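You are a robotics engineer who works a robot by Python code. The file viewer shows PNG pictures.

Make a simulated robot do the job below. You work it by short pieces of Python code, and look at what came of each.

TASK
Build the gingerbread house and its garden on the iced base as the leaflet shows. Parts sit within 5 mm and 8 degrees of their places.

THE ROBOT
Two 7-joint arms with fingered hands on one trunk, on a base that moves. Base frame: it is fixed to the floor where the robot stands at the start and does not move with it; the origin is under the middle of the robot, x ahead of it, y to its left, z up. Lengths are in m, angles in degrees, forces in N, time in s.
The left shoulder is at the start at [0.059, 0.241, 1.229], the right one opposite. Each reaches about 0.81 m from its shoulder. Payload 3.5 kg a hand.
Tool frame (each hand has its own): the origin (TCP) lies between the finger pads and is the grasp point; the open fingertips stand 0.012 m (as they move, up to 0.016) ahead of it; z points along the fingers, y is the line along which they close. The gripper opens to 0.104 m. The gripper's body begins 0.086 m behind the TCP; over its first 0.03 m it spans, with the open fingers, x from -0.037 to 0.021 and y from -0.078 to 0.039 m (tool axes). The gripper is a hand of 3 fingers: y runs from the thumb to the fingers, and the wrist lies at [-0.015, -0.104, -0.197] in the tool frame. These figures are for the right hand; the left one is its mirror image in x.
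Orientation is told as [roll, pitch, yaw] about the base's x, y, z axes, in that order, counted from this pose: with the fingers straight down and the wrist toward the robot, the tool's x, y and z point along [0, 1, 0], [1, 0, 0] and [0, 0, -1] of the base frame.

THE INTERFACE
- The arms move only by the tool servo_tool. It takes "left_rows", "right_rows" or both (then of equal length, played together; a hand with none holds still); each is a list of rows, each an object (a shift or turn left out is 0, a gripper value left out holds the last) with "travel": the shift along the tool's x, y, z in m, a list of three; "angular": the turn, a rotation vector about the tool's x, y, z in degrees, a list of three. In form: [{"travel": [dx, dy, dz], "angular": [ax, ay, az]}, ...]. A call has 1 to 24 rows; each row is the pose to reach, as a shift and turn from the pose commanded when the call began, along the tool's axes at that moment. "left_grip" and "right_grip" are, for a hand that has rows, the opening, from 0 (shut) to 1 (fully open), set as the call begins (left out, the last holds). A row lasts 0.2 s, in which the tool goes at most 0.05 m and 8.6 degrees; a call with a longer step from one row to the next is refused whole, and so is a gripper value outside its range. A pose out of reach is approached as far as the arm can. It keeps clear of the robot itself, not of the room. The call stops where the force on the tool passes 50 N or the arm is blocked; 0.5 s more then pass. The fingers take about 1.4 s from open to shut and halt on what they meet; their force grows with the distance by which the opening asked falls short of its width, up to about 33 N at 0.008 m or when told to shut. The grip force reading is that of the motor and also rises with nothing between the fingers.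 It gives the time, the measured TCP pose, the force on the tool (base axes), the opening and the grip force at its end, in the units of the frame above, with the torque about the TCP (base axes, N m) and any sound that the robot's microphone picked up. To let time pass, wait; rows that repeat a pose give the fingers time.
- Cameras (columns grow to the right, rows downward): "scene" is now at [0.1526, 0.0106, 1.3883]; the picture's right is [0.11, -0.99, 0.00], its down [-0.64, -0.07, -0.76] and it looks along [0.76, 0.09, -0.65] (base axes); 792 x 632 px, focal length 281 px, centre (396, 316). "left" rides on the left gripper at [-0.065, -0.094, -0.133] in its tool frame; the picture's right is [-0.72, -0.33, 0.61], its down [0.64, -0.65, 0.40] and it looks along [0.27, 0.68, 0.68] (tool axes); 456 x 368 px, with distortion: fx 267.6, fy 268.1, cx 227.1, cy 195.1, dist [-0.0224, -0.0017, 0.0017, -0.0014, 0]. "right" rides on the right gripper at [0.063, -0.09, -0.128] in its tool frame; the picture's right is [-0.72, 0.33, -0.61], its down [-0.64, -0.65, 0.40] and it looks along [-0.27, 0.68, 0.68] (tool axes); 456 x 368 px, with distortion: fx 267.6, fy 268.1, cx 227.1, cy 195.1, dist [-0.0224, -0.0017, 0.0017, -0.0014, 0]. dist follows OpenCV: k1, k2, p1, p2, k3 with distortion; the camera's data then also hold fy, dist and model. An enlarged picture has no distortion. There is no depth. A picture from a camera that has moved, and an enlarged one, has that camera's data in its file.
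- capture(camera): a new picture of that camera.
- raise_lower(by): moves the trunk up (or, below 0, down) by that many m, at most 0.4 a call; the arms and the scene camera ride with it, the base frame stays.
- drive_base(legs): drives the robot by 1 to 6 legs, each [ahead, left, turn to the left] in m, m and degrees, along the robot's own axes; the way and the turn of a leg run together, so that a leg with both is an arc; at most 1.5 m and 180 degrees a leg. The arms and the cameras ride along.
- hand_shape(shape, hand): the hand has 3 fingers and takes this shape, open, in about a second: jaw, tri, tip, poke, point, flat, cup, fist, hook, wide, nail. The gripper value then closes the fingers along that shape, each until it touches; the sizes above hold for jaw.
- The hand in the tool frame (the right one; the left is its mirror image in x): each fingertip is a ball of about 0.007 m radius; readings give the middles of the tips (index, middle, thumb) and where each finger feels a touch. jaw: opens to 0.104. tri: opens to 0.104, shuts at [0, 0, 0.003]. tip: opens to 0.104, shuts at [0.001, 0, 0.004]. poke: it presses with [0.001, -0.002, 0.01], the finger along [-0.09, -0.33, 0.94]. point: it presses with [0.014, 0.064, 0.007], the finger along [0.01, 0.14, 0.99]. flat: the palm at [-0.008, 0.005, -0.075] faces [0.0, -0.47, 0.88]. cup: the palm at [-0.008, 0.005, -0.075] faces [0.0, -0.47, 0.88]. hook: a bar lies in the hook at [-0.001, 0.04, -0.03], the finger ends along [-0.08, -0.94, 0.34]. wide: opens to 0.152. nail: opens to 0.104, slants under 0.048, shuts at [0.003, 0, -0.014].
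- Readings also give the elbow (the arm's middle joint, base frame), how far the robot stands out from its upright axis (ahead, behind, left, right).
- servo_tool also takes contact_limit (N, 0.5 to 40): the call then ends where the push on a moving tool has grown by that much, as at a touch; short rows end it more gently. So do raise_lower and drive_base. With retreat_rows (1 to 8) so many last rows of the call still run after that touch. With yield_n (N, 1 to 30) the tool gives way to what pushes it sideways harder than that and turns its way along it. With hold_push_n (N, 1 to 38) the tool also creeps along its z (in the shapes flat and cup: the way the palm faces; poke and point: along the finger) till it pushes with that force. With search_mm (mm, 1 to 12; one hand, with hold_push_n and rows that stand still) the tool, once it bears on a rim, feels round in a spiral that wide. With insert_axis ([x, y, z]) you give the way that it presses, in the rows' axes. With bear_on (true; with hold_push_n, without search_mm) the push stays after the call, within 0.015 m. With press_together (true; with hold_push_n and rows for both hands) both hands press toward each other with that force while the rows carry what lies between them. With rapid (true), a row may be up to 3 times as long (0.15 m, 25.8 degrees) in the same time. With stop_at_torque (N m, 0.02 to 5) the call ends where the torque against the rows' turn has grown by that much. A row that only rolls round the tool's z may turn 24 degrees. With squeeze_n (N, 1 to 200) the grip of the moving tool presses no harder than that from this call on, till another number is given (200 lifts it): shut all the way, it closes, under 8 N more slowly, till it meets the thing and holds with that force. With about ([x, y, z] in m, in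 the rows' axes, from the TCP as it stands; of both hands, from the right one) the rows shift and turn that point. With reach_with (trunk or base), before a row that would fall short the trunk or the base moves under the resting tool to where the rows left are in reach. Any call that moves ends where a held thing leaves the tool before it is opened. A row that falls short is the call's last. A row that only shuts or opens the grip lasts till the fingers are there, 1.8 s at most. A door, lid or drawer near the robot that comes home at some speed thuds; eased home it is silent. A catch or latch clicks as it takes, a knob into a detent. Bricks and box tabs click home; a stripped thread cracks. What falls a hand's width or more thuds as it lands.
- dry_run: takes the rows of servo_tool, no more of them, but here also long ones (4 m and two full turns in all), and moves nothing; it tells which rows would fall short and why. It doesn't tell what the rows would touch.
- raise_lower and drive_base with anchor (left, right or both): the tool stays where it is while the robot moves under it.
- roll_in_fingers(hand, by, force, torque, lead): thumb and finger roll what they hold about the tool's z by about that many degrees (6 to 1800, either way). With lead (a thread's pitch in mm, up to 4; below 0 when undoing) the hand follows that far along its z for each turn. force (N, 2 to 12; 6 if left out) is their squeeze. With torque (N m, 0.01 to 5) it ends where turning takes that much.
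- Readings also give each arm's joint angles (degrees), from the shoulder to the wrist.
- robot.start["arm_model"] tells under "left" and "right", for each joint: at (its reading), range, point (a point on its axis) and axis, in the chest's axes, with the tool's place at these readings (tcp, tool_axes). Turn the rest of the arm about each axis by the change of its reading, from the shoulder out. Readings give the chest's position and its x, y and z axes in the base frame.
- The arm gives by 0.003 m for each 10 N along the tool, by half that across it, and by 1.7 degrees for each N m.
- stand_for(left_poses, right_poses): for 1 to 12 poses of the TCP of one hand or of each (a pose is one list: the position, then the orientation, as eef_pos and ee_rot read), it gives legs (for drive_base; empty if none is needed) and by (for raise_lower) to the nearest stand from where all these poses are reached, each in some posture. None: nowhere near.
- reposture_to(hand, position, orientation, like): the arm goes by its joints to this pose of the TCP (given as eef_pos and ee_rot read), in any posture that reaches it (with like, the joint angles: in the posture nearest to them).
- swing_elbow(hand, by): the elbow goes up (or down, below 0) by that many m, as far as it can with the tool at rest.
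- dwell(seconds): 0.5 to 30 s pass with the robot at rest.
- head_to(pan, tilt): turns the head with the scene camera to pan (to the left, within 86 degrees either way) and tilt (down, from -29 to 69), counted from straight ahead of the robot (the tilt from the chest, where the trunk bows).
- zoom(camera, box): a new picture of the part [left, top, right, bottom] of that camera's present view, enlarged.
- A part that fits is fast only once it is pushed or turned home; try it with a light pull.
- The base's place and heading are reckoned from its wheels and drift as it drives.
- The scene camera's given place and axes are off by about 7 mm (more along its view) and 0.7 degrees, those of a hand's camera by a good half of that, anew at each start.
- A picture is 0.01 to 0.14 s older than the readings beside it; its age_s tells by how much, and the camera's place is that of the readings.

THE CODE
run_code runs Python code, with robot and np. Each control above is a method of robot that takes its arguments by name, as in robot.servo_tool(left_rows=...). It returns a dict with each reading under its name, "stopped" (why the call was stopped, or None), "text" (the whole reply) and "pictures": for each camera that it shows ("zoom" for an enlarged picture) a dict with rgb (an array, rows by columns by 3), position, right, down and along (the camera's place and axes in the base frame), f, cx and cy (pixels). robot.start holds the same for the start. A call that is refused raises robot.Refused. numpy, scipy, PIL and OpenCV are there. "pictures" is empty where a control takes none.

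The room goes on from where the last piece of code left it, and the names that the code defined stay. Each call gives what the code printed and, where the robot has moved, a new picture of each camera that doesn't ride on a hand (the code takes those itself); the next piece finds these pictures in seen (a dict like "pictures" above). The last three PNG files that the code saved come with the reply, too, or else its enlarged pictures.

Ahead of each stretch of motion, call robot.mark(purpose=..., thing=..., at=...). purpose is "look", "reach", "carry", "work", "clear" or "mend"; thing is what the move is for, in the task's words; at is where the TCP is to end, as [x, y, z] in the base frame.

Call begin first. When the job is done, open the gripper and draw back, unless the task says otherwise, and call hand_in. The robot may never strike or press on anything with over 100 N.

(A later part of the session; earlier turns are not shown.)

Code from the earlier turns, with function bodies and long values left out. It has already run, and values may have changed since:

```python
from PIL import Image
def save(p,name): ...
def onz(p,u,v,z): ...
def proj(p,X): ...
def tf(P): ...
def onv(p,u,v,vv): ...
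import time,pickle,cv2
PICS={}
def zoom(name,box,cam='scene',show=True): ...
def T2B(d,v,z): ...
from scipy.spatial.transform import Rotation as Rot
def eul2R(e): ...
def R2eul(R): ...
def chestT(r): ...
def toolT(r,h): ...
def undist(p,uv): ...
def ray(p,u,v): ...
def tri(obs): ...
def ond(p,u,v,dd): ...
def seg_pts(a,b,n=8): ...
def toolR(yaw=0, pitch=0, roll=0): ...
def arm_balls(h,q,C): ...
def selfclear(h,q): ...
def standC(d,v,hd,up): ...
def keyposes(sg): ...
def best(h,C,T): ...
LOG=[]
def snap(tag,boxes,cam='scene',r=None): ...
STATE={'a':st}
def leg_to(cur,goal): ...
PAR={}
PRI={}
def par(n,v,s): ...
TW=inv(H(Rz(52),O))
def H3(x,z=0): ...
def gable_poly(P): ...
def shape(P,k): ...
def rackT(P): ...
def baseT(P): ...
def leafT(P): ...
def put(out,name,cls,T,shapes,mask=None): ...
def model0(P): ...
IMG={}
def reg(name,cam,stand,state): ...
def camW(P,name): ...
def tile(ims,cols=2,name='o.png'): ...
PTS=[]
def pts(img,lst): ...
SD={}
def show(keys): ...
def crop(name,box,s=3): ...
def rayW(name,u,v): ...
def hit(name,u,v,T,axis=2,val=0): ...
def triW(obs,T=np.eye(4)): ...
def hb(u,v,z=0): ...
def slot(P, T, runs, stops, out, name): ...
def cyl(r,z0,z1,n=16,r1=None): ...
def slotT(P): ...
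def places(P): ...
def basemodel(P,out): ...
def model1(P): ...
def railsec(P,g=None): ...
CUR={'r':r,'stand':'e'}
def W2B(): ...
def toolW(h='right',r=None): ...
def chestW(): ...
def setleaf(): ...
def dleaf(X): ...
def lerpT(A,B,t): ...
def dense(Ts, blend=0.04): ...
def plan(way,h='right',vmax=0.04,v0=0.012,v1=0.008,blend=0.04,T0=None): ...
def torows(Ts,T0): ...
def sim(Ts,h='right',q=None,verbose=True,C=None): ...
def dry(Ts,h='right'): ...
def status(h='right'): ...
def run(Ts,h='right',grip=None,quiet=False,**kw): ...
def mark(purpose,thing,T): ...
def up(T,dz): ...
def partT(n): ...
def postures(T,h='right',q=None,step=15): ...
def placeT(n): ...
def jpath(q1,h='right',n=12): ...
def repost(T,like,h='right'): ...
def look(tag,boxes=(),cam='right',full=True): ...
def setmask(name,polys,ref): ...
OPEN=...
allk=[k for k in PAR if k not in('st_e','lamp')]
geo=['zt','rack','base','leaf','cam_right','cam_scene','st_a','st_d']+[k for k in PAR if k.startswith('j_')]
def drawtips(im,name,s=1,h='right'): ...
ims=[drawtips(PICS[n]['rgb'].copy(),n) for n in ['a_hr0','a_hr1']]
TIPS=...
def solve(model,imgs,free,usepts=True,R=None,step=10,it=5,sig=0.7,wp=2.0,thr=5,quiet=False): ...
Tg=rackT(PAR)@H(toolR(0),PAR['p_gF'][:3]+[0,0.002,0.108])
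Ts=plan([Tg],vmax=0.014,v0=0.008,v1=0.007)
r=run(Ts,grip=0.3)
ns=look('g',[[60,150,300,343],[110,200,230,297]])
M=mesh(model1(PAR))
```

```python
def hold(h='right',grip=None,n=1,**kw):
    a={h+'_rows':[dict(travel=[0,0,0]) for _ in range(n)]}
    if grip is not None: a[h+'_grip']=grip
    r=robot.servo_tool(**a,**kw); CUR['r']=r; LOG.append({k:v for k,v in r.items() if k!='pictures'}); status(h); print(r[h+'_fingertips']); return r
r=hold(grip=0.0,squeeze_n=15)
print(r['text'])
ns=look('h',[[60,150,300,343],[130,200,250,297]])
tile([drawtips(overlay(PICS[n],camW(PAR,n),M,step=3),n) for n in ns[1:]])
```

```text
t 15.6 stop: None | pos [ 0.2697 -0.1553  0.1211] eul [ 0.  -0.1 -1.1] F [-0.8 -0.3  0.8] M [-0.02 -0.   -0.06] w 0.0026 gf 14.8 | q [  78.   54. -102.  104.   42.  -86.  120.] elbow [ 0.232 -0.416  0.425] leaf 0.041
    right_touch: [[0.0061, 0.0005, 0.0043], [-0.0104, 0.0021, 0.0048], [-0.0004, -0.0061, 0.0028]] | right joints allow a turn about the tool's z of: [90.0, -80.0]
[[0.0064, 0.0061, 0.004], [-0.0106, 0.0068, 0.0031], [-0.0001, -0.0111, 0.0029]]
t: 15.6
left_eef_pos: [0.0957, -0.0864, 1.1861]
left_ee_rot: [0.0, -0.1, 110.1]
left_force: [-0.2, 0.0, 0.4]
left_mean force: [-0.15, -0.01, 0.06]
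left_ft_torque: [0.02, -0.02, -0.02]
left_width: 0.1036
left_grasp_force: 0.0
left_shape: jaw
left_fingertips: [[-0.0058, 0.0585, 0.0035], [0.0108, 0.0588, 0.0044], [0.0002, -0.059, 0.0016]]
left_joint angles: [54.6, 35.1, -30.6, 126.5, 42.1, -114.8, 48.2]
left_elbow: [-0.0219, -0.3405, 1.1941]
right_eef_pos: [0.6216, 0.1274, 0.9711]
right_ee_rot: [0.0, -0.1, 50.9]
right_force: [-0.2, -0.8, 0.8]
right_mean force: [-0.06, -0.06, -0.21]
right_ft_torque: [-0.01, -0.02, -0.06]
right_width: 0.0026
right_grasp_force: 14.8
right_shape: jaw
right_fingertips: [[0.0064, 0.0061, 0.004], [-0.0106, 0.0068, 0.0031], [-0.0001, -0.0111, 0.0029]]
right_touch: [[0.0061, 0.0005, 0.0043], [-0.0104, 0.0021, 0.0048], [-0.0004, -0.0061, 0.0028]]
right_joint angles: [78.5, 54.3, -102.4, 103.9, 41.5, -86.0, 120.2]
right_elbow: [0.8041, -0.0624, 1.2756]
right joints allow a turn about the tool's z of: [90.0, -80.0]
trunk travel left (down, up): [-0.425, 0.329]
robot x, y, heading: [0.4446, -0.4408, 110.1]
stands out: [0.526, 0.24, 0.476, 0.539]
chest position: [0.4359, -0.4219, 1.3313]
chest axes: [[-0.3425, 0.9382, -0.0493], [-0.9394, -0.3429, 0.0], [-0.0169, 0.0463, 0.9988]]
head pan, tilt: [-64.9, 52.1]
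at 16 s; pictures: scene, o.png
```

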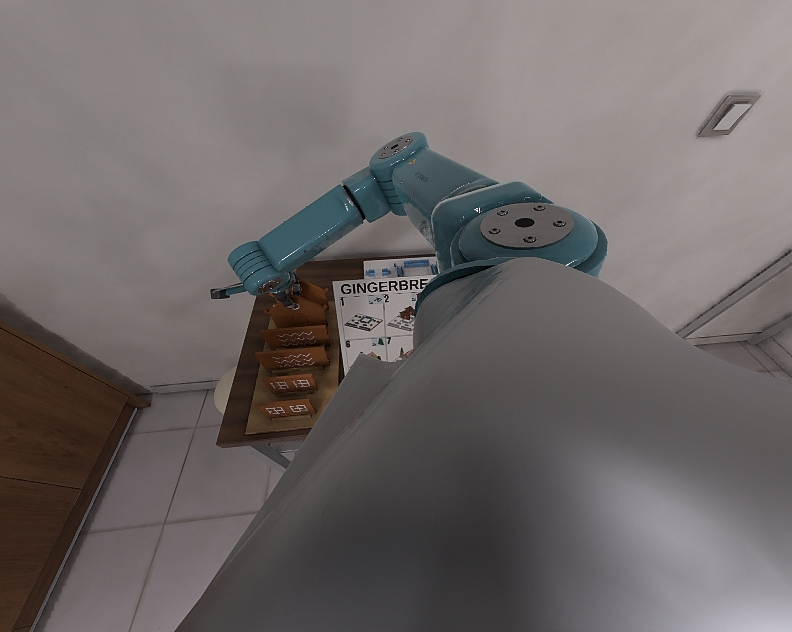

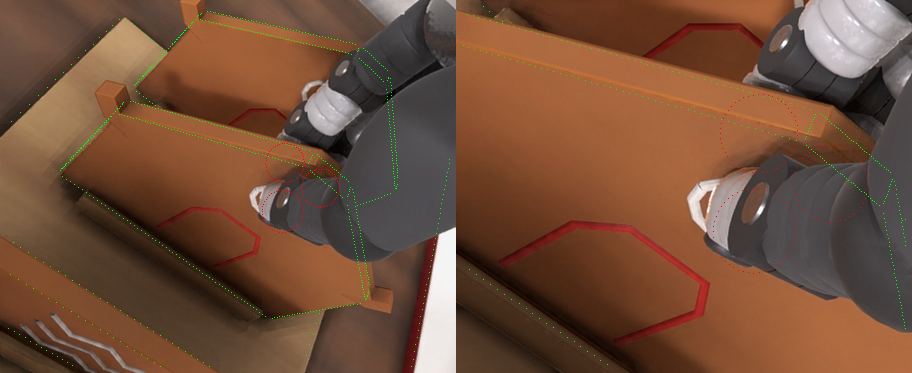

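```python
from scipy.spatial import ConvexHull
def hulls(parts,skip=()):
    out=[]
    for it_ in parts:
        if it_[0] in skip or it_[0] in('leaf',): continue
        out.append((it_[0],ConvexHull(it_[2]).equations,it_[2].min(0),it_[2].max(0)))
    return out
def clear(X,rr,HL):
    best=(9,None); lo=X.min(0)-0.06;hi=X.max(0)+0.06
    for n,eq,a,b in HL:
        if (a>hi).any() or (b<lo).any(): continue
        d=np.maximum((X@eq[:,:3].T+eq[:,3]).max(1),np.where((t_:=np.linalg.norm(np.maximum(0,np.maximum(a-X,X-b)),axis=1))>0,t_,-9))-rr
        if d.min()<best[0]: best=(d.min(),n)
    return best
def edgepts(shapes,ds=0.004):
    out=[]
    for Vx,n in shapes:
        for a,b in topo(n)[0]: out.append(seg_pts(Vx[a],Vx[b],max(2,int(np.linalg.norm(Vx[a]-Vx[b])/ds))))
    return np.vstack(out)
def handballs(w,h='right'):
    m=1 if h=='right' else -1; y=w/2+0.006; P=[];Rr=[]
    def chain(c,r):
        for a,b,ra,rb in zip(c[:-1],c[1:],r[:-1],r[1:]): P.append(seg_pts(np.array(a),np.array(b),6)); Rr.append(np.linspace(ra,rb,6))
    k=w/0.104
    for x in (0.0064,-0.011): chain([[x*m,y-0.002,0.003],[x*m,y+0.009*(1-k),-0.012],[x*m,y+0.018*(1-k)-0.003*k,-0.035],[x*1.2*m,0.022,-0.085]],[0.007,0.008,0.009,0.012])
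    chain([[0,-y-0.002,0.002],[0,-y-0.006*(1-k),-0.016],[0,-y*0.6-0.018,-0.045],[0,-0.035,-0.075],[-0.008*m,-0.02,-0.1]],[0.007,0.009,0.012,0.019,0.035])
    P.append(np.array([[0.063*m,-0.095,-0.14],[-0.01*m,-0.06,-0.14]]));Rr.append(np.array([0.025,0.04]))
    return np.vstack(P),np.concatenate(Rr)
def check(Ts,model,held=None,G=None,w=0.007,h='right',skip=()):
    HL=hulls(model(PAR),skip); hp,hr=handballs(w,h); s=[]
    for i,T in enumerate(Ts):
        c=clear(ap(T,hp),hr,HL); t='%d h%.0f%s'%(i,min(c[0],.099)*1000,c[1] if c[0]<0.02 else '')
        if held is not None:
            X=ap(T@G,edgepts(held)); c=clear(X,0,HL); l=dleaf(X).min()
            if l<c[0]: c=(l,'leaf')
            t+=' p%.0f%s'%(min(c[0],.099)*1000,c[1] if c[0]<0.02 else '')
        s.append(t)
    print(' | '.join(s))
# hooks on the gables
par('hook',[0.0005,0.0055,0.013,0.005],[.002,.001,.003,.002]) # inner face beyond the eave along the slope, lip thickness, lip height, depth under the slope
def hooks(P):
    w,he,wt,ht=P['gab']; e=np.array([w,he]); s=np.array([w-wt,he-ht]); s/=np.linalg.norm(s); n=np.array([-s[1],s[0]]); a,b,c,d=P['hook']; t=P['th'][0]/2
    poly=np.array([e+s*a-n*d,e+s*(a+b)-n*d,e+s*(a+b)+n*c,e+s*a+n*c]); return [prism(poly,-t,t),prism(poly*[-1,1],-t,t)]
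def shape(P,k):
    t=P['th'][0]/2
    if k=='g': return [prism(gable_poly(P),-t,t)]+hooks(P)
    if k=='r': return [prism(rect(-P['roof'][0],P['roof'][0],0,P['roof'][1]),-t,t)]
    if k=='w': return [prism(rect(-P['wall'][0],P['wall'][0],0,P['wall'][1]),-t,t)]
PAR['hook'][0]=0.004
for R in [5,3,2]: solve(model1,['a_gable','b_gable','d_rack','e_gable','f_0','fs_1'],['hook'],R=R,step=4,usepts=False,quiet=True)
show(['hook'])
WHERE={n:('rack',) for n in ['gB','gF','rB','rF','wB','wF']}
def poseW(P,n,where):
    if where[0]=='rack': return rackT(P)@H6(P['p_'+n])
    if where[0]=='base': return slotT(P)@places(P)[where[1]]@H6(P['q_'+n])
    if where[0]=='hand': return where[1]@H6(P['h_'+n])
def mkmodel(where):
    where=dict(where)
    def model(P):
        out=[q for q in model0(P) if q[0] in('rack','base','leaf')]; basemodel(P,out)
        for n,w in where.items(): put(out,n,'gin',poseW(P,n,w),shape(P,n[0]))
        return out
    return model
G=inv(toolW())@partT('gF'); print(G.round(4))
Tp=placeT('gB')@inv(G); Tc_=toolW()
mid=up(Tc_,0.085); mid[:3,3]+=[0.012,-0.15,0]
Ts=plan([up(Tc_,0.08),mid,up(Tp,0.075),up(Tp,0.03)],blend=[0.04,0.06,0.04]); sim(Ts)
check(Ts,mkmodel(WHERE),shape(PAR,'g'),G,skip=['gF'])
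M=mesh(model1(PAR)); im=overlay(PICS['a_gable'],camW(PAR,'a_gable'),M,scale=2,step=1.5); Image.fromarray(im[160:800,160:1040]).save('o.png')
```

```text
hook [0.0033 0.0045 0.0145 0.0054] ± [0.0002 0.0002 0.0005 0.0003]
[[-0.0023  1.     -0.0001 -0.0024]
 [ 1.      0.0023 -0.0006 -0.0001]
 [-0.0006 -0.0001 -1.      0.1071]
 [ 0.      0.      0.      1.    ]]
sim rows 15 ok True leaf 0.044 self 0.157 margin 14 q [  84.  104. -109.   88.   55.  -41.   67.] elbow [ 0.167 -0.654  0.478]
0 h32 p17rack | 1 h47 p46 | 2 h68 p51 | 3 h99 p47 | 4 h99 p43 | 5 h99 p32 | 6 h99 p28 | 7 h99 p54 | 8 h99 p99 | 9 h99 p99 | 10 h99 p99 | 11 h99 p99 | 12 h99 p53 | 13 h99 p31 | 14 h99 p18sgB
at 16 s; pictures: o.png
```

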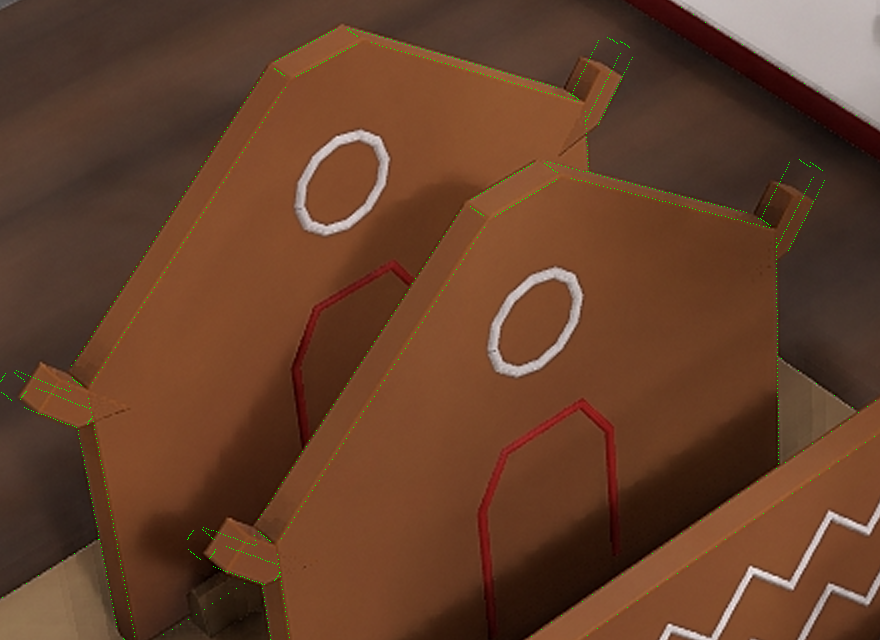

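```python
par('hook',[0.0,0.0065,0.010,0.006],[.001,.001,.002,.002])
for R in [3,2]: solve(model1,['a_gable','b_gable','d_rack','e_gable','f_0','fs_1'],['hook'],R=R,step=4,usepts=False,quiet=True)
show(['hook'])
Ts=plan([up(Tc_,0.08),mid,up(Tp,0.075),up(Tp,0.028)],blend=[0.04,0.06,0.04],v0=0.005,vmax=0.036)
mark('carry','gable wall',Tp)
r=run(Ts); print(r['right_fingertips'])
ns=look('i',[[40,150,310,368],[70,230,230,359],[200,240,360,368]])
ns2=look('is',[[340,200,472,305]],cam='scene',full=False)
par('h_gF',[0]*6,[.002,.003,.002,2,3,3]); WHERE['gF']=('hand',toolW()@G)
M=mesh(mkmodel(WHERE)(PAR)); tile([overlay(PICS[n],camW(PAR,n),M,step=3) for n in ns]); tile([overlay(PICS[n],camW(PAR,n),M,step=3) for n in ns2],1,'o2.png')
```

```text
hook [-0.0001  0.0078  0.0082  0.0058] ± [0.0001 0.0001 0.0001 0.0002]
t 19.4 stop: None | pos [ 0.4765 -0.5002  0.1536] eul [ 0.  -0.1 -1.1] F [-0.5 -0.9 -1. ] M [-0.02  0.01 -0.02] w 0.0019 gf 14.8 | q [  84.  104. -109.   89.   54.  -41.   68.] elbow [ 0.166 -0.656  0.478] leaf 0.129
    right_touch: [[0.007, 0.0012, 0.0038], [-0.01, 0.0014, 0.0033], [0.0001, -0.0052, 0.0029]] | right joints allow a turn about the tool's z of: [110.0, -20.0]
[[0.0064, 0.0061, 0.004], [-0.0104, 0.0064, 0.0044], [0.0008, -0.0102, 0.003]]
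at 19 s; pictures: scene, o.png, o2.png
```

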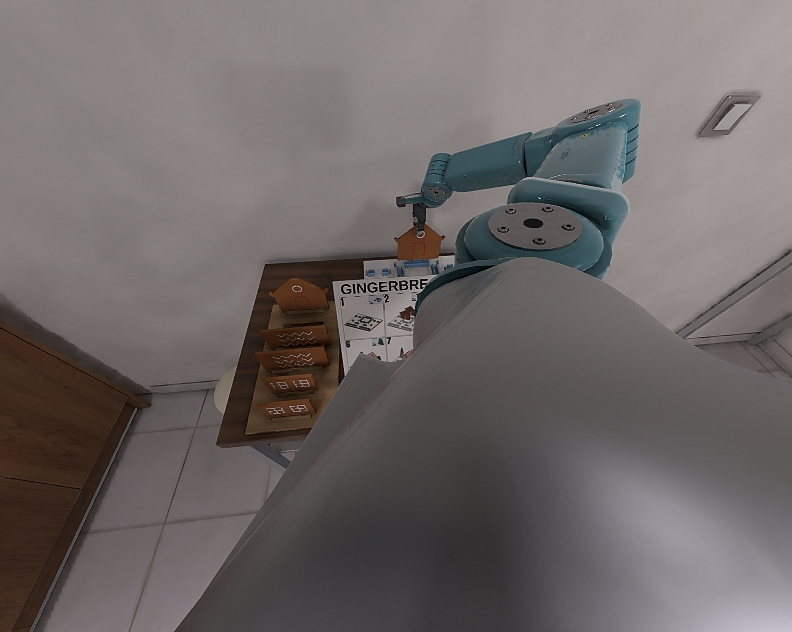

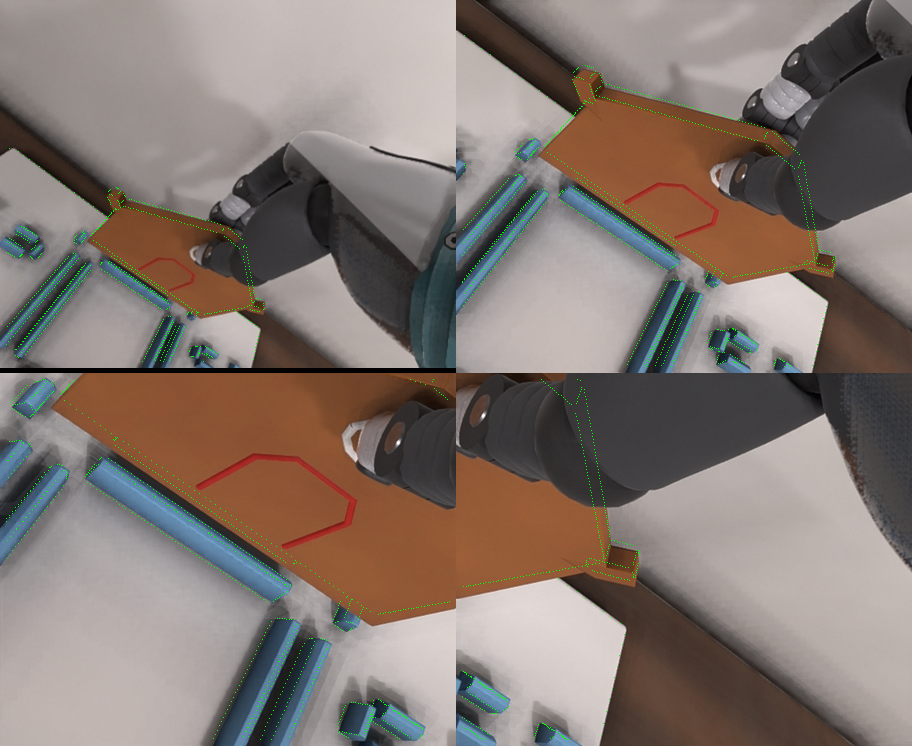

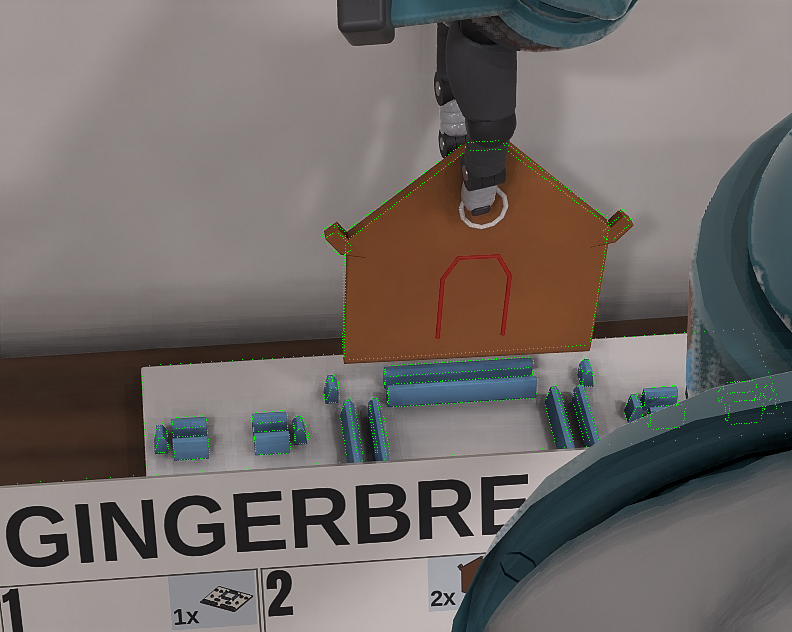

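```python
SHUT=[[(186,240),(205,238),(205,210),(240,178),(298,124),(380,140),(470,155),(470,380),(385,372),(362,325),(328,268),(300,268),(255,292),(225,280),(190,268)]]
def maskall(ns,poly):
    for n in ns:
        if IMG[n]['cam']=='right': setmask(n,poly,PICS['f'])
maskall(ns,SHUT)
def p6(T): return np.r_[T[:3,3]*1000,np.degrees(Rot.from_matrix(T[:3,:3]).as_rotvec())].round(2)
def fitlocal(ns,free,Rs=(8,5,3,2),step=6,thr=5):
    js=sorted({'j_'+IMG[n]['state']+'_'+IMG[n]['cam'] for n in ns}); m=mkmodel(WHERE)
    for R in Rs: solve(m,ns,list(free)+js,R=R,step=step,it=4,thr=thr,quiet=R!=Rs[-1])
    show(list(free)+js)
fitlocal(ns+ns2,['h_gF'])
print('part in slot frame',p6(inv(placeT('gB'))@poseW(PAR,'gF',WHERE['gF'])))
M=mesh(mkmodel(WHERE)(PAR)); tile([overlay(PICS[n],camW(PAR,n),M,step=3) for n in ns[1:3]])
```

```text
{'i': '417:0.57', 'i_0': '574:0.53', 'i_1': '573:0.64', 'i_2': '156:0.66', 'is_0': '767:0.29'}
h_gF [-0.0051  0.0005  0.0011  1.1909  2.3786  0.5396] ± [0.0001 0.0001 0.0002 0.1065 0.0886 0.0756]
j_i_right [-0.0005  0.0002 -0.      0.0119 -0.0264  0.0128] ± [0.0002 0.0002 0.0002 0.0457 0.0468 0.034 ]
j_is_scene [ 0.0001 -0.0004  0.0005  0.0081  0.0036  0.0567] ± [0.0005 0.0002 0.0004 0.0172 0.0315 0.0316]
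part in slot frame [-6.01 -1.08 29.37  1.19  2.24  0.59]
at 19 s; pictures: o.png
```

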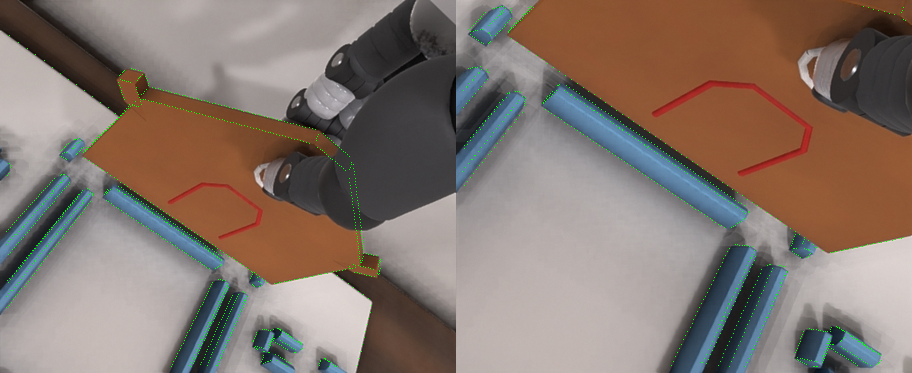

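```python
par('rail',[0.004,0.006,0.012,0.002,0.004],[.001,.001,.002,.001,.002]); par('rail2',[0.002,0.004,0.0],[.001,.002,.001])
def railsec(P,g=None):
    g0,w,h,cw,ch=P['rail']; g=g0 if g is None else g; a,b,c=P['rail2']
    return [(g,0),(g+w,0),(g+w-c,h-b),(g+w-a,h),(g+cw,h),(g,h-ch)]
m=mkmodel(WHERE); use=ns+ns2+['a_base','b_base']
for R in (3,2,2): solve(m,use,['rail','rail2','house','tree','man','fen','by','h_gF','j_i_right','j_is_scene','j_a_scene','j_b_scene'],R=R,step=6,it=4,usepts=False,quiet=R==3)
show(['rail','rail2','house','tree','man','fen','by','h_gF'])
print('part in slot frame',p6(inv(placeT('gB'))@poseW(PAR,'gF',WHERE['gF'])))
M=mesh(mkmodel(WHERE)(PAR)); tile([overlay(PICS[n],camW(PAR,n),M,step=3) for n in ns[2:4]])
```

```text
{'i': '480:0.36', 'i_0': '715:0.35', 'i_1': '672:0.35', 'i_2': '157:0.29', 'is_0': '846:0.30', 'a_base': '1395:0.15', 'b_base': '1315:0.15'}
{'i': '484:0.37', 'i_0': '738:0.32', 'i_1': '699:0.28', 'i_2': '154:0.33', 'is_0': '830:0.26', 'a_base': '1382:0.13', 'b_base': '1320:0.14'}
rail [0.004  0.007  0.0112 0.0018 0.0029] ± [0.     0.0001 0.0001 0.0001 0.0001]
rail2 [0.002  0.0033 0.0009] ± [0.0001 0.0001 0.0001]
house [0.0504 0.0551 0.0551 0.0399 0.04   0.066 ] ± [0.0002 0.0001 0.     0.0002 0.0002 0.0001]
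tree [0.0753 0.1253 0.012  0.0302 0.033 ] ± [0.0002 0.0001 0.0002 0.0002 0.0001]
man [-0.0597  0.055   0.0182  0.0188] ± [0.0002 0.0002 0.0005 0.0002]
fen [-0.1168  0.052   0.1261  0.0281  0.029 ] ± [0.0002 0.0003 0.0002 0.0004 0.0002]
by [-0.0003  0.0004] ± [0.0002 0.0002]
h_gF [-0.0048  0.0003  0.0011  1.1247  2.445   0.4483] ± [0.0002 0.0002 0.0002 0.1051 0.0889 0.0761]
part in slot frame [-5.79 -1.19 29.52  1.13  2.31  0.49]
at 19 s; pictures: o.png
```

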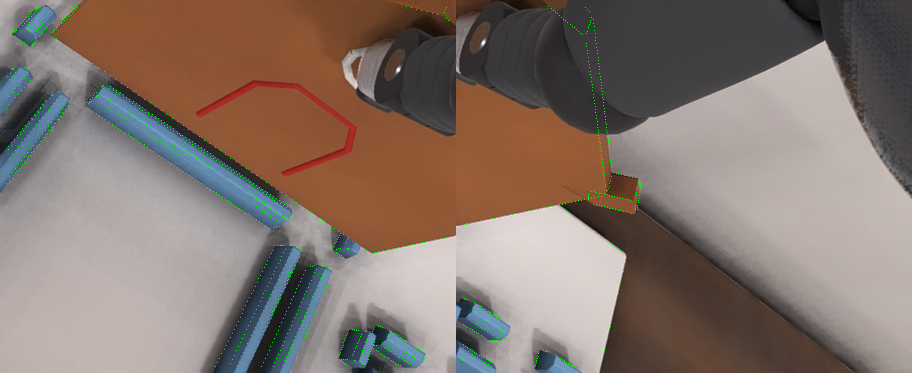

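```python
def heldG(n): return inv(toolW())@poseW(PAR,n,WHERE[n])
def insert(n,slotname,thing,h='right',z1=0.017,over=0.002,limit=4,Tslot=None):
    Gh=inv(toolW(h))@poseW(PAR,n,WHERE[n]); Ts_=placeT(slotname) if Tslot is None else Tslot; Tp=Ts_@inv(Gh)
    Ts=plan([up(Tp,z1),up(Tp,-over)],h=h,vmax=0.005,v0=0.004,v1=0.002,blend=0.003); sim(Ts,h)
    mark('carry',thing,Tp); r=run(Ts,h,contact_limit=limit)
    WHERE[n]=('hand',toolW(h)@Gh@inv(H6(PAR['h_'+n]))); print('by arm: part in slot frame',p6(inv(Ts_)@toolW(h)@Gh)); return r
r=insert('gF','gB','gable wall')
ns=look('k',[[40,150,310,368],[70,230,230,359]],full=False); ns2=look('ks',[[340,200,472,305]],cam='scene',full=False); maskall(ns,SHUT)
PRI['h_gF']=(PAR['h_gF'].copy(),PRI['h_gF'][1])
fitlocal(ns+ns2,['h_gF'],Rs=(5,3,2))
print('part in slot frame',p6(inv(placeT('gB'))@poseW(PAR,'gF',WHERE['gF'])))
M=mesh(mkmodel(WHERE)(PAR)); tile([overlay(PICS[n],camW(PAR,n),M,step=3) for n in ns])
```

```text
sim rows 7 ok True leaf 0.114 self 0.195 margin 31 q [  83.  100. -116.   87.   44.  -37.   81.] elbow [ 0.178 -0.641  0.472]
t 21.8 stop: stopped in row 7 (right hand): the force on the tool changed by as much as was asked; the commanded pose now lies on the row's line, as far along as the tool got | pos [ 0.4771 -0.4943  0.1253] eul [-1.  -2.1 -1.7] F [-0.1 -0.6 -0.1] M [ 0.01 -0.02  0.  ] w 0.0025 gf 14.4 | q [  83.  100. -114.   87.   45.  -37.   80.] elbow [ 0.177 -0.642  0.474] leaf 0.115
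    right_touch: [[0.0066, 0.0014, 0.0045], [-0.0114, 0.0008, 0.0036], [0.0008, -0.0058, 0.0016]] | right joints allow a turn about the tool's z of: [100.0, -20.0] | stopped in row 7 (right hand): the force on the tool changed by as much as was asked; the commanded pose now lies on the row's line, as far along as the tool got
by arm: part in slot frame [-1.68  2.91  1.18  0.13  0.31 -0.13]
{'k_0': '696:0.35', 'k_1': '626:0.37', 'ks_0': '702:0.27'}
h_gF [-0.0032 -0.002   0.0002  0.9148  1.977   0.5008] ± [0.0002 0.0001 0.0003 0.1322 0.1313 0.1012]
j_k_right [-0.0009  0.0012  0.0002 -0.0663 -0.0448  0.067 ] ± [0.0002 0.0002 0.0002 0.0488 0.0497 0.0397]
j_ks_scene [ 0.0002 -0.0002 -0.0001  0.0109  0.0159  0.0481] ± [0.0005 0.0002 0.0004 0.0175 0.0317 0.0328]
part in slot frame [-0.05  0.63  0.4  -0.09 -0.16 -0.07]
at 22 s; pictures: scene, o.png
```

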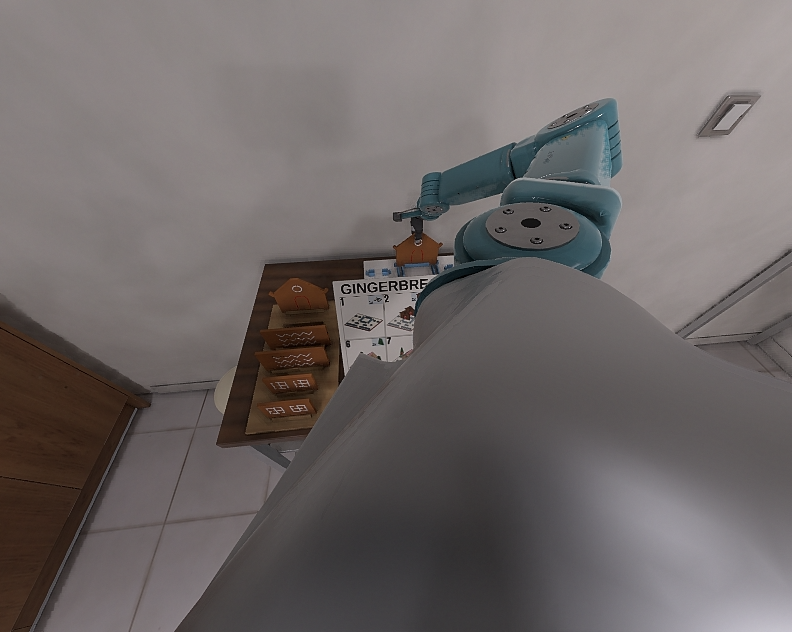

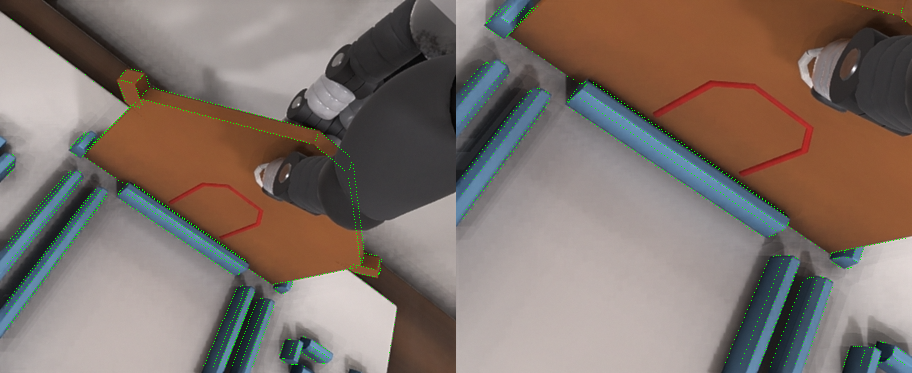

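```python
def seat(n,slotname):
    par('q_'+n,[0]*6,[.002,.002,.002,1,3,2]); WHERE[n]=('base',slotname)
seat('gF','gB')
def graspT(n,z,yaw=0,pitch=2.5,roll=0,y=0.0):
    T=rackT(PAR)@H(toolR(yaw,pitch,roll),PAR['p_'+n][:3]+[0,y,z]); return T@H(None,[0.002,0.0022,0])
Tg=graspT('gB',0.107); T0=toolW()
mid=lerpT(up(T0,0.06),up(Tg,0.075),0.5); mid[2,3]=Tg[2,3]+0.075
Ts=plan([up(T0,0.055),mid,up(Tg,0.06),Tg],blend=[0.03,0.05,0.03],v0=0.008,v1=0.005); sim(Ts); check(Ts,mkmodel(WHERE),w=0.032)
k=next(i for i,T in enumerate(Ts) if T[2,3]>T0[2,3]+0.04); print(k,len(Ts))
```

```text
sim rows 15 ok True leaf 0.051 self 0.157 margin 31 q [  80.   56. -104.   95.   40.  -78.  114.] elbow [ 0.234 -0.423  0.431]
0 h9gF | 1 h16gF | 2 h33 | 3 h52 | 4 h76 | 5 h99 | 6 h99 | 7 h99 | 8 h92 | 9 h68 | 10 h47 | 11 h32 | 12 h13gB | 13 h11gB | 14 h11gB
2 15
at 22 s; pictures: none, as the robot has not moved
```

```python
mark('clear','gable wall',up(T0,0.055))
r=run([T0,T0]+Ts[:0],grip=0.3,quiet=True); print(r['right_width'])
Ts=plan([up(T0,0.055),mid,up(Tg,0.06),Tg],blend=[0.03,0.05,0.03],v0=0.008,v1=0.004,vmax=0.038)
mark('reach','second gable wall',Tg)
r=run(Ts)
ns=look('l',[[60,150,300,343]],full=False); ns2=look('ls',[[340,200,472,305]],cam='scene',full=False)
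MID=[[(172,255),(200,235),(198,205),(240,170),(298,124),(380,140),(470,155),(470,380),(385,372),(362,325),(328,268),(300,275),(250,305),(215,298),(180,290)]]
maskall(ns,MID)
fitlocal(ns+ns2,['q_gF'],Rs=(5,3,2)); print('gB in tool',p6(inv(toolW())@partT('gB')),'err',p6(inv(Tg)@toolW()))
M=mesh(mkmodel(WHERE)(PAR)); tile([drawtips(overlay(PICS[n],camW(PAR,n),M,step=3),n) for n in ns])
```

```text
0.0308
t 26.7 stop: None | pos [ 0.3325 -0.1589  0.119 ] eul [-0.2 -2.4 -1.5] F [-0.   0.5  0.7] M [ 0.01 -0.03 -0.02] w 0.0311 gf 0.0 | q [  79.   56. -103.   94.   40.  -79.  113.] elbow [ 0.234 -0.425  0.427] leaf 0.050
    right joints allow a turn about the tool's z of: [90.0, -70.0]
{'l_0': '191:0.45', 'ls_0': '646:0.27'}
q_gF [ 0.0001  0.0006  0.     -0.0064  0.0585  0.2455] ± [0.0011 0.0003 0.001  0.2048 0.3526 0.3186]
j_l_right [ 0.0005 -0.0005  0.0004 -0.0315 -0.0173  0.0621] ± [0.0002 0.0002 0.0003 0.0522 0.0507 0.0495]
j_ls_scene [ 0.0001 -0.0003 -0.0002  0.0124  0.012   0.0453] ± [0.0005 0.0003 0.0005 0.0178 0.0321 0.037 ]
gB in tool [   0.2    -7.43  104.75 -126.11 -125.76   -2.48] err [-1.85  0.74  2.16  0.1  -0.21  0.26]
at 27 s; pictures: scene, o.png
```

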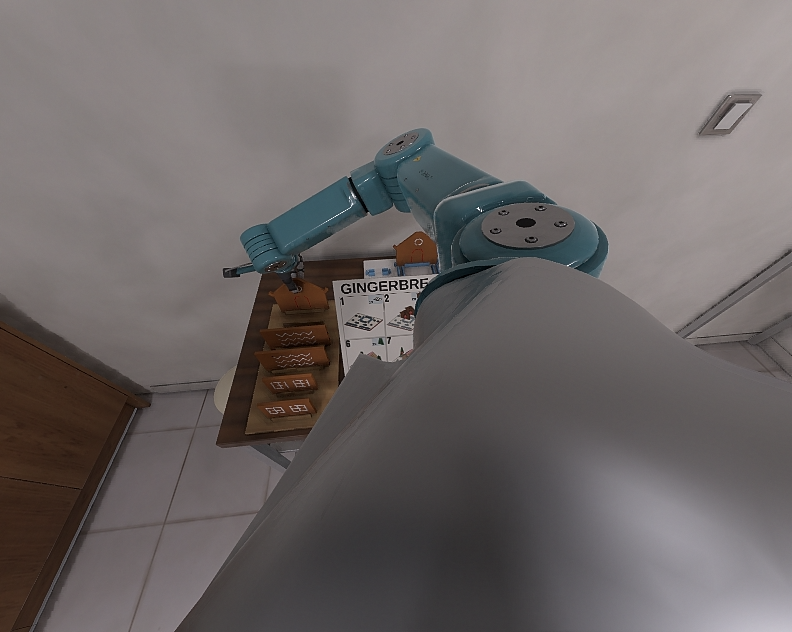

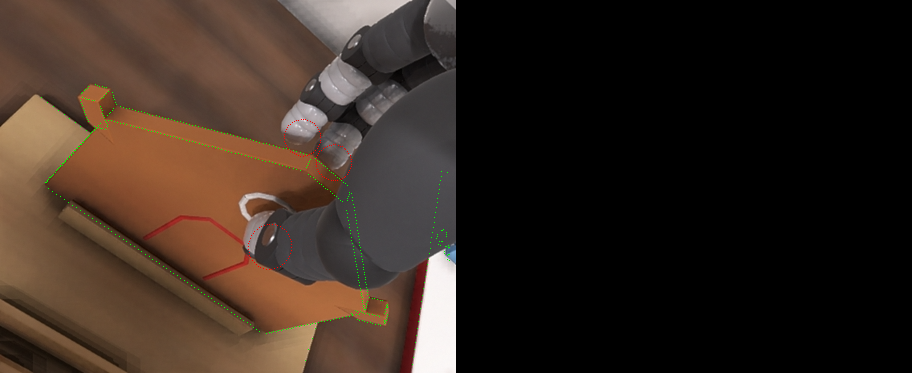

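```python
r=hold(grip=0.0,squeeze_n=15)
def pick(n,h='right'):
    G=inv(toolW(h))@poseW(PAR,n,WHERE[n]); par('h_'+n,[0]*6,[.003,.003,.002,2,3,3]); WHERE[n]=('hand',toolW(h)@G); return G
G=pick('gB'); Tp=placeT('gF')@inv(G); Tc_=toolW()
Ts=plan([up(Tc_,0.07),up(Tp,0.065),up(Tp,0.028)],blend=[0.04,0.035],v0=0.005,vmax=0.036); q=sim(Ts); sim(plan([Tp],T0=Ts[-1]),q=q)
check(Ts,mkmodel(WHERE),shape(PAR,'g'),G,skip=['gB'])
Image.new('RGB',(8,8)).save('n.png')
```

```text
t 28.4 stop: None | pos [ 0.3325 -0.1592  0.119 ] eul [-0.2 -2.4 -1.5] F [-0.1  0.2 -0.2] M [ 0.05 -0.03 -0.06] w 0.0026 gf 15.1 | q [  79.   56. -103.   94.   40.  -79.  113.] elbow [ 0.234 -0.425  0.427] leaf 0.050
    right_touch: [[0.0056, -0.0002, 0.004], [-0.0109, 0.0005, 0.0028], [-0.0004, -0.006, 0.003]] | right joints allow a turn about the tool's z of: [90.0, -70.0]
[[0.005, 0.0055, 0.003], [-0.0108, 0.0058, 0.0022], [-0.0001, -0.0121, 0.0035]]
sim rows 14 ok True leaf 0.038 self 0.159 margin 21 q [  83.  117. -113.  117.   32.  -50.   90.] elbow [ 0.114 -0.703  0.487]
sim rows 2 ok True leaf 0.024 self 0.185 margin 28 q [  85.  114. -119.  114.   26.  -48.   95.] elbow [ 0.125 -0.695  0.479]
0 h99 p10rack | 1 h99 p32 | 2 h99 p99 | 3 h99 p99 | 4 h99 p78 | 5 h99 p56 | 6 h99 p51 | 7 h99 p50 | 8 h99 p50 | 9 h99 p50 | 10 h99 p51 | 11 h99 p49 | 12 h99 p30 | 13 h99 p17sgF
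at 28 s; pictures: scene, n.png
```

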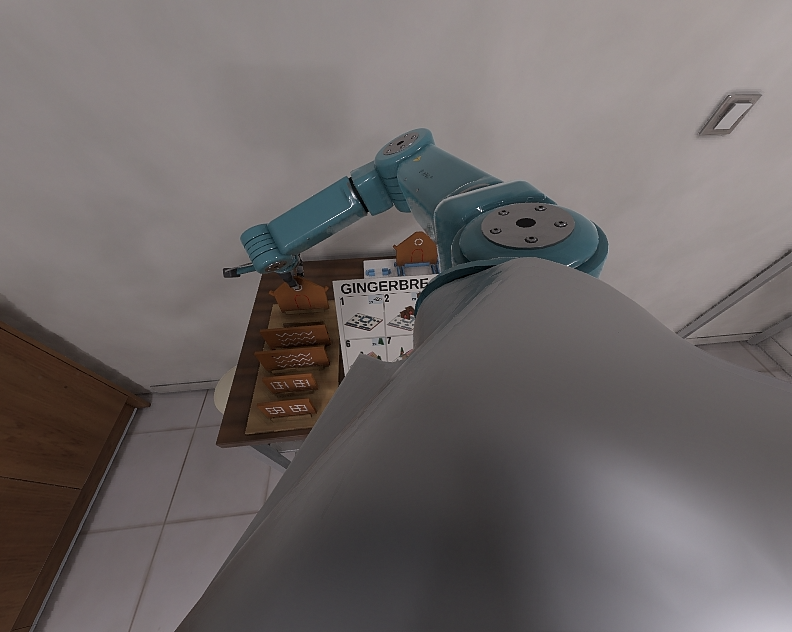

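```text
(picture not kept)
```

```python
def drawballs(name,h='right'):
    im=PICS[name]['rgb'].copy(); Tc=camW(PAR,name); p=PICS[name]
    pts_,rr,P=arm_balls(h,np.array(CUR['r'][h+'_joint angles']),chestW())
    for X,r_ in zip(pts_[3:],rr[3:]):
        d=X-Tc[:3,3]; d/=np.linalg.norm(d); a=np.cross(d,[0,0,1]);a/=np.linalg.norm(a);b=np.cross(d,a); t=np.linspace(0,6.28,120)[:,None]
        for u,v in project(p,Tc,X+r_*(a*np.cos(t)+b*np.sin(t))):
            if 0<=u<im.shape[1]-1 and 0<=v<im.shape[0]-1: im[int(v),int(u)]=(255,255,0)
    return im
n=look('ms',[[200,110,450,320]],cam='scene',full=False)[0]; tile([drawballs(n)],1)
```

```text
at 28 s; pictures: o.png
```

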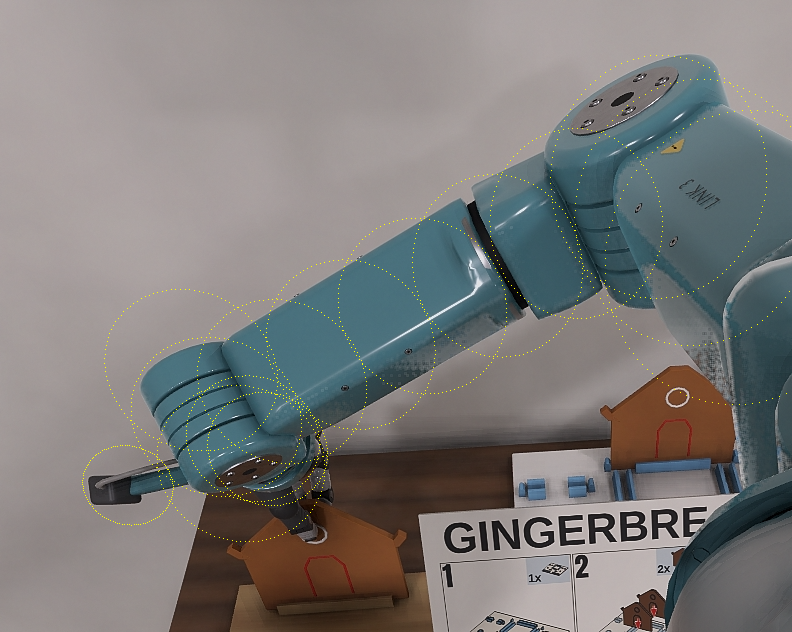

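```python
mark('carry','second gable wall',Tp)
r=run(Ts)
def measure(tag,n,slotname,boxes,sboxes=(),mask=SHUT,Rs=(10,6,3,2),view=True,Tslot=None,extra=()):
    ns=look(tag,boxes,full=False); maskall(ns,mask); ns2=look(tag+'s',sboxes,cam='scene',full=False) if sboxes else []
    fitlocal(ns+ns2,['h_'+n]+list(extra),Rs=Rs)
    print('part in slot frame',p6(inv(placeT(slotname) if Tslot is None else Tslot)@poseW(PAR,n,WHERE[n])))
    M=mesh(mkmodel(WHERE)(PAR)); ims=[overlay(PICS[k],camW(PAR,k),M,step=3) for k in ns]+[cv2.resize(overlay(PICS[k],camW(PAR,k),M,step=2),(456,364),interpolation=cv2.INTER_AREA) for k in ns2]
    if view: tile(ims,min(3,len(ims)))
    return ns+ns2
WHERE['gB']=('hand',toolW()@G)
ns=measure('m','gB','gF',[[40,150,310,368],[70,230,230,359]],[[340,200,472,305]])
```

```text
t 31.7 stop: None | pos [ 0.3705 -0.4986  0.1507] eul [-0.1 -2.4 -1.3] F [ 0.3 -0.  -1.3] M [0.   0.03 0.02] w 0.0007 gf 14.9 | q [  83.  116. -113.  117.   31.  -49.   91.] elbow [ 0.116 -0.702  0.489] leaf 0.037
    right_touch: [[0.0071, -0.0013, 0.0036], [-0.0115, 0.0022, 0.0028], [-0.0003, -0.0072, 0.0035]] | right joints allow a turn about the tool's z of: [120.0, -40.0]
{'m_0': '559:0.42', 'm_1': '268:0.73', 'ms_0': '467:0.39'}
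h_gB [-0.0013 -0.0009  0.002   0.5379  0.2568  1.8914] ± [0.0003 0.0002 0.0005 0.221  0.2738 0.288 ]
j_m_right [-0.0013  0.0003 -0.0001 -0.0867 -0.0316  0.1207] ± [0.0003 0.0002 0.0002 0.0455 0.0479 0.04  ]
j_ms_scene [ 0.0002 -0.0003 -0.0003  0.014   0.0242  0.0232] ± [0.0005 0.0003 0.0005 0.0187 0.0317 0.0339]
part in slot frame [-1.09 -0.37 29.68  0.64  0.32  2.02]
at 32 s; pictures: scene, o.png
```

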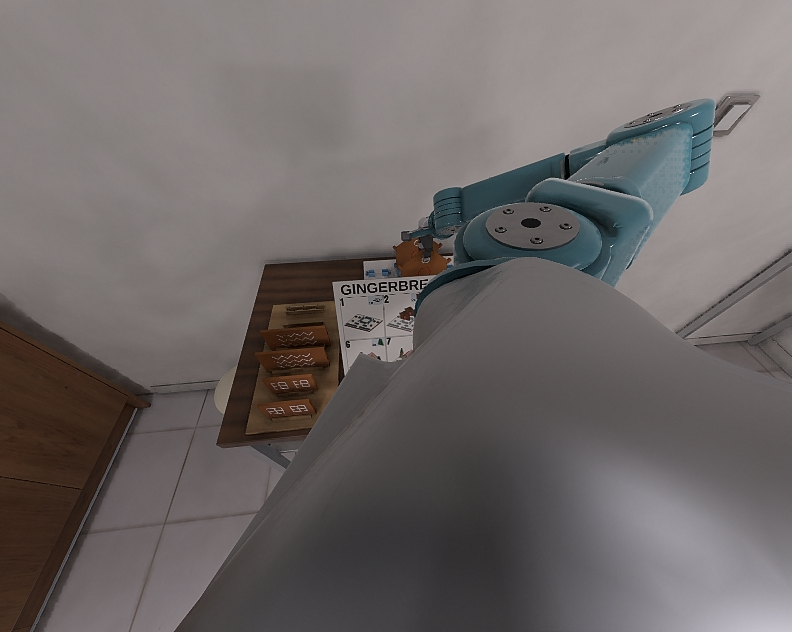

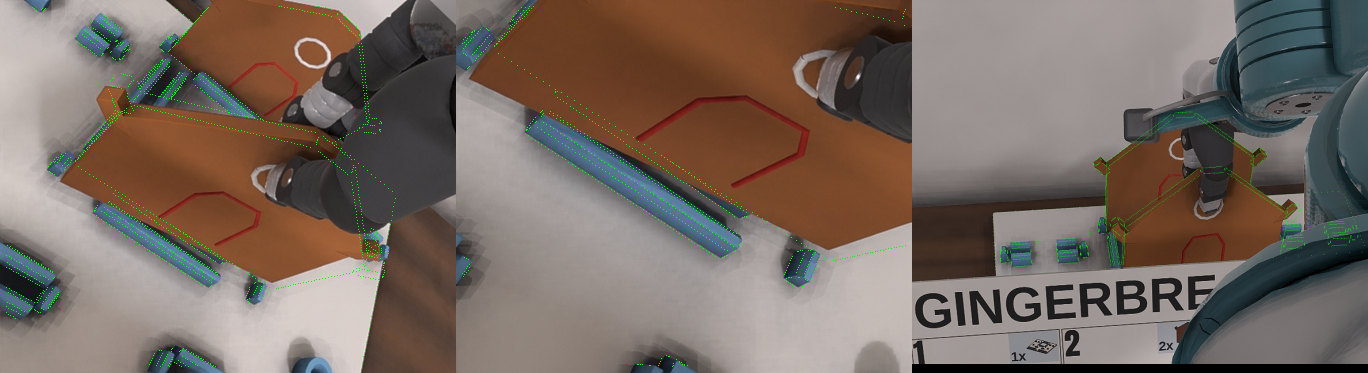

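```python
def score(ns,n):
    M=mesh(mkmodel(WHERE)(PAR)); s=0;tot=0
    for k in ns:
        Tc=camW(PAR,k); ei,tt,y,nr=search(PICS[k],Tc,M,R=2,step=5,thr=8); m=M[4][ei]==n
        X=M[0][M[1][ei,0]]*(1-tt[:,None])+M[0][M[1][ei,1]]*tt[:,None]; e=((project(PICS[k],Tc,X)-y)*nr).sum(1)
        s+=np.exp(-0.5*(e[m]/0.7)**2).sum()
    return s
def mkmodel_fast(n):
    w=WHERE[n]
    def model(P):
        out=[]; put(out,n,CLS.get(n[0],'gin'),poseW(P,n,w),shape(P,n[0])); return out
    return model
CLS={}
def multistart(ns,n,inits,key=None,Rs=(12,8,5,3,2)):
    key=key or 'h_'+n; res=[]; m=mkmodel_fast(n)
    for x in inits:
        PAR[key]=np.array(x,float)
        for R in Rs: solve(m,ns,[key],R=R,step=6,it=4,thr=10,quiet=True,usepts=False)
        res.append((score(ns,n),PAR[key].copy()))
    res.sort(key=lambda x:-x[0])
    for s,x in res[:3]: print('%.0f'%s,x)
    PAR[key]=res[0][1]
PRI['h_gB'][1][:]=[.006,.004,.003,3,5,8]
multistart(ns,'gB',[[-0.107*np.radians(p),0,0,0,p,y] for y in (0,5,10) for p in (-2,2)])
def review(ns,n,slotname,Tslot=None,Rs=(3,2),extra=()):
    fitlocal(ns,['h_'+n]+list(extra),Rs=Rs)
    print('part in slot frame',p6(inv(placeT(slotname) if Tslot is None else Tslot)@poseW(PAR,n,WHERE[n])))
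    viewfit(ns)
def viewfit(ns):
    M=mesh(mkmodel(WHERE)(PAR)); ims=[overlay(PICS[k],camW(PAR,k),M,step=3) if IMG[k]['cam']!='scene' else cv2.resize(overlay(PICS[k],camW(PAR,k),M,step=2),(456,364),interpolation=cv2.INTER_AREA) for k in ns]
    tile(ims,min(3,len(ims)))
review(ns,'gB','gF')
```

```text
356 [-0.0041 -0.0005 -0.001   0.8529  4.0718  7.9761]
356 [-0.0041 -0.0005 -0.001   0.853   4.0723  7.9765]
356 [-0.0041 -0.0005 -0.001   0.8536  4.072   7.9773]
{'m_0': '680:0.40', 'm_1': '344:0.39', 'ms_0': '525:0.38'}
h_gB [-0.0041 -0.0005 -0.0009  0.8325  4.1009  7.9596] ± [0.0001 0.0001 0.0003 0.1138 0.1053 0.0903]
j_m_right [-0.0012  0.0004 -0.0001 -0.0788 -0.0439  0.1328] ± [0.0003 0.0002 0.0002 0.0437 0.0466 0.0388]
j_ms_scene [ 0.0001 -0.0003 -0.0001  0.0156  0.029   0.019 ] ± [0.0005 0.0003 0.0005 0.0187 0.031  0.0331]
part in slot frame [-3.93 -0.   26.73  0.94  4.16  8.09]
at 32 s; pictures: o.png
```

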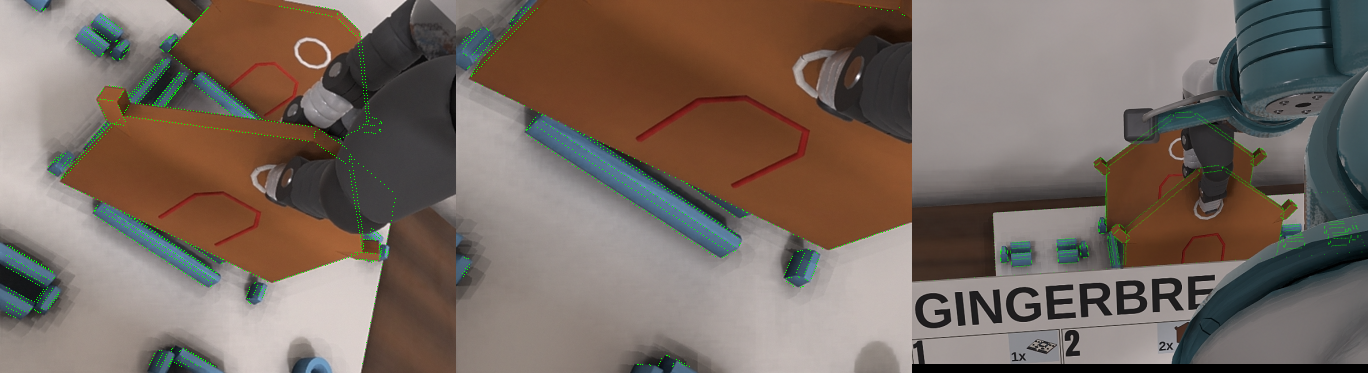

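```python
def align(n,slotname,thing,z,h='right',Tslot=None,vmax=0.015):
    Gh=inv(toolW(h))@poseW(PAR,n,WHERE[n]); Ts_=placeT(slotname) if Tslot is None else Tslot; Tp=Ts_@inv(Gh)
    Ts=plan([up(Tp,z)],h=h,vmax=vmax,v0=0.006,v1=0.005); sim(Ts,h)
    mark('carry',thing,Tp); r=run(Ts,h)
    WHERE[n]=('hand',toolW(h)@Gh@inv(H6(PAR['h_'+n]))); PRI['h_'+n]=(PAR['h_'+n].copy(),PRI['h_'+n][1]); return r
r=align('gB','gF','second gable wall',0.016)
ns=measure('n','gB','gF',[[40,150,310,368],[70,230,230,359]],[[340,200,472,305]])
```

```text
sim rows 5 ok True leaf 0.013 self 0.185 margin 25 q [  86.  114. -119.  119.   22.  -60.  105.] elbow [ 0.127 -0.694  0.478]
t 33.0 stop: None | pos [ 0.3669 -0.4971  0.1409] eul [-0.7 -6.7 -9.3] F [ 0.8  1.1 -1.1] M [0.   0.01 0.02] w 0.0014 gf 14.5 | q [  86.  114. -119.  119.   22.  -60.  105.] elbow [ 0.127 -0.694  0.479] leaf 0.012
    right_touch: [[0.0059, -0.0005, 0.004], [-0.0112, 0.0018, 0.0028], [0.0003, -0.0053, 0.0031]] | right joints allow a turn about the tool's z of: [90.0, -360.0]
{'n_0': '532:0.60', 'n_1': '290:0.83', 'ns_0': '467:0.38'}
h_gB [ 0.0001 -0.0009 -0.0032  0.4515  3.7215  7.3568] ± [0.0002 0.0001 0.0003 0.1394 0.1143 0.104 ]
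j_n_right [-0.0014  0.0003  0.0017  0.0429 -0.0054  0.0543] ± [0.0003 0.0002 0.0002 0.0469 0.0478 0.044 ]
j_ns_scene [-0.     -0.0003 -0.0001  0.0141  0.0317  0.0085] ± [0.0005 0.0003 0.0005 0.0189 0.0316 0.0351]
part in slot frame [ 4.49 -0.82 14.75 -0.36 -0.45 -0.56]
at 33 s; pictures: scene, o.png
```

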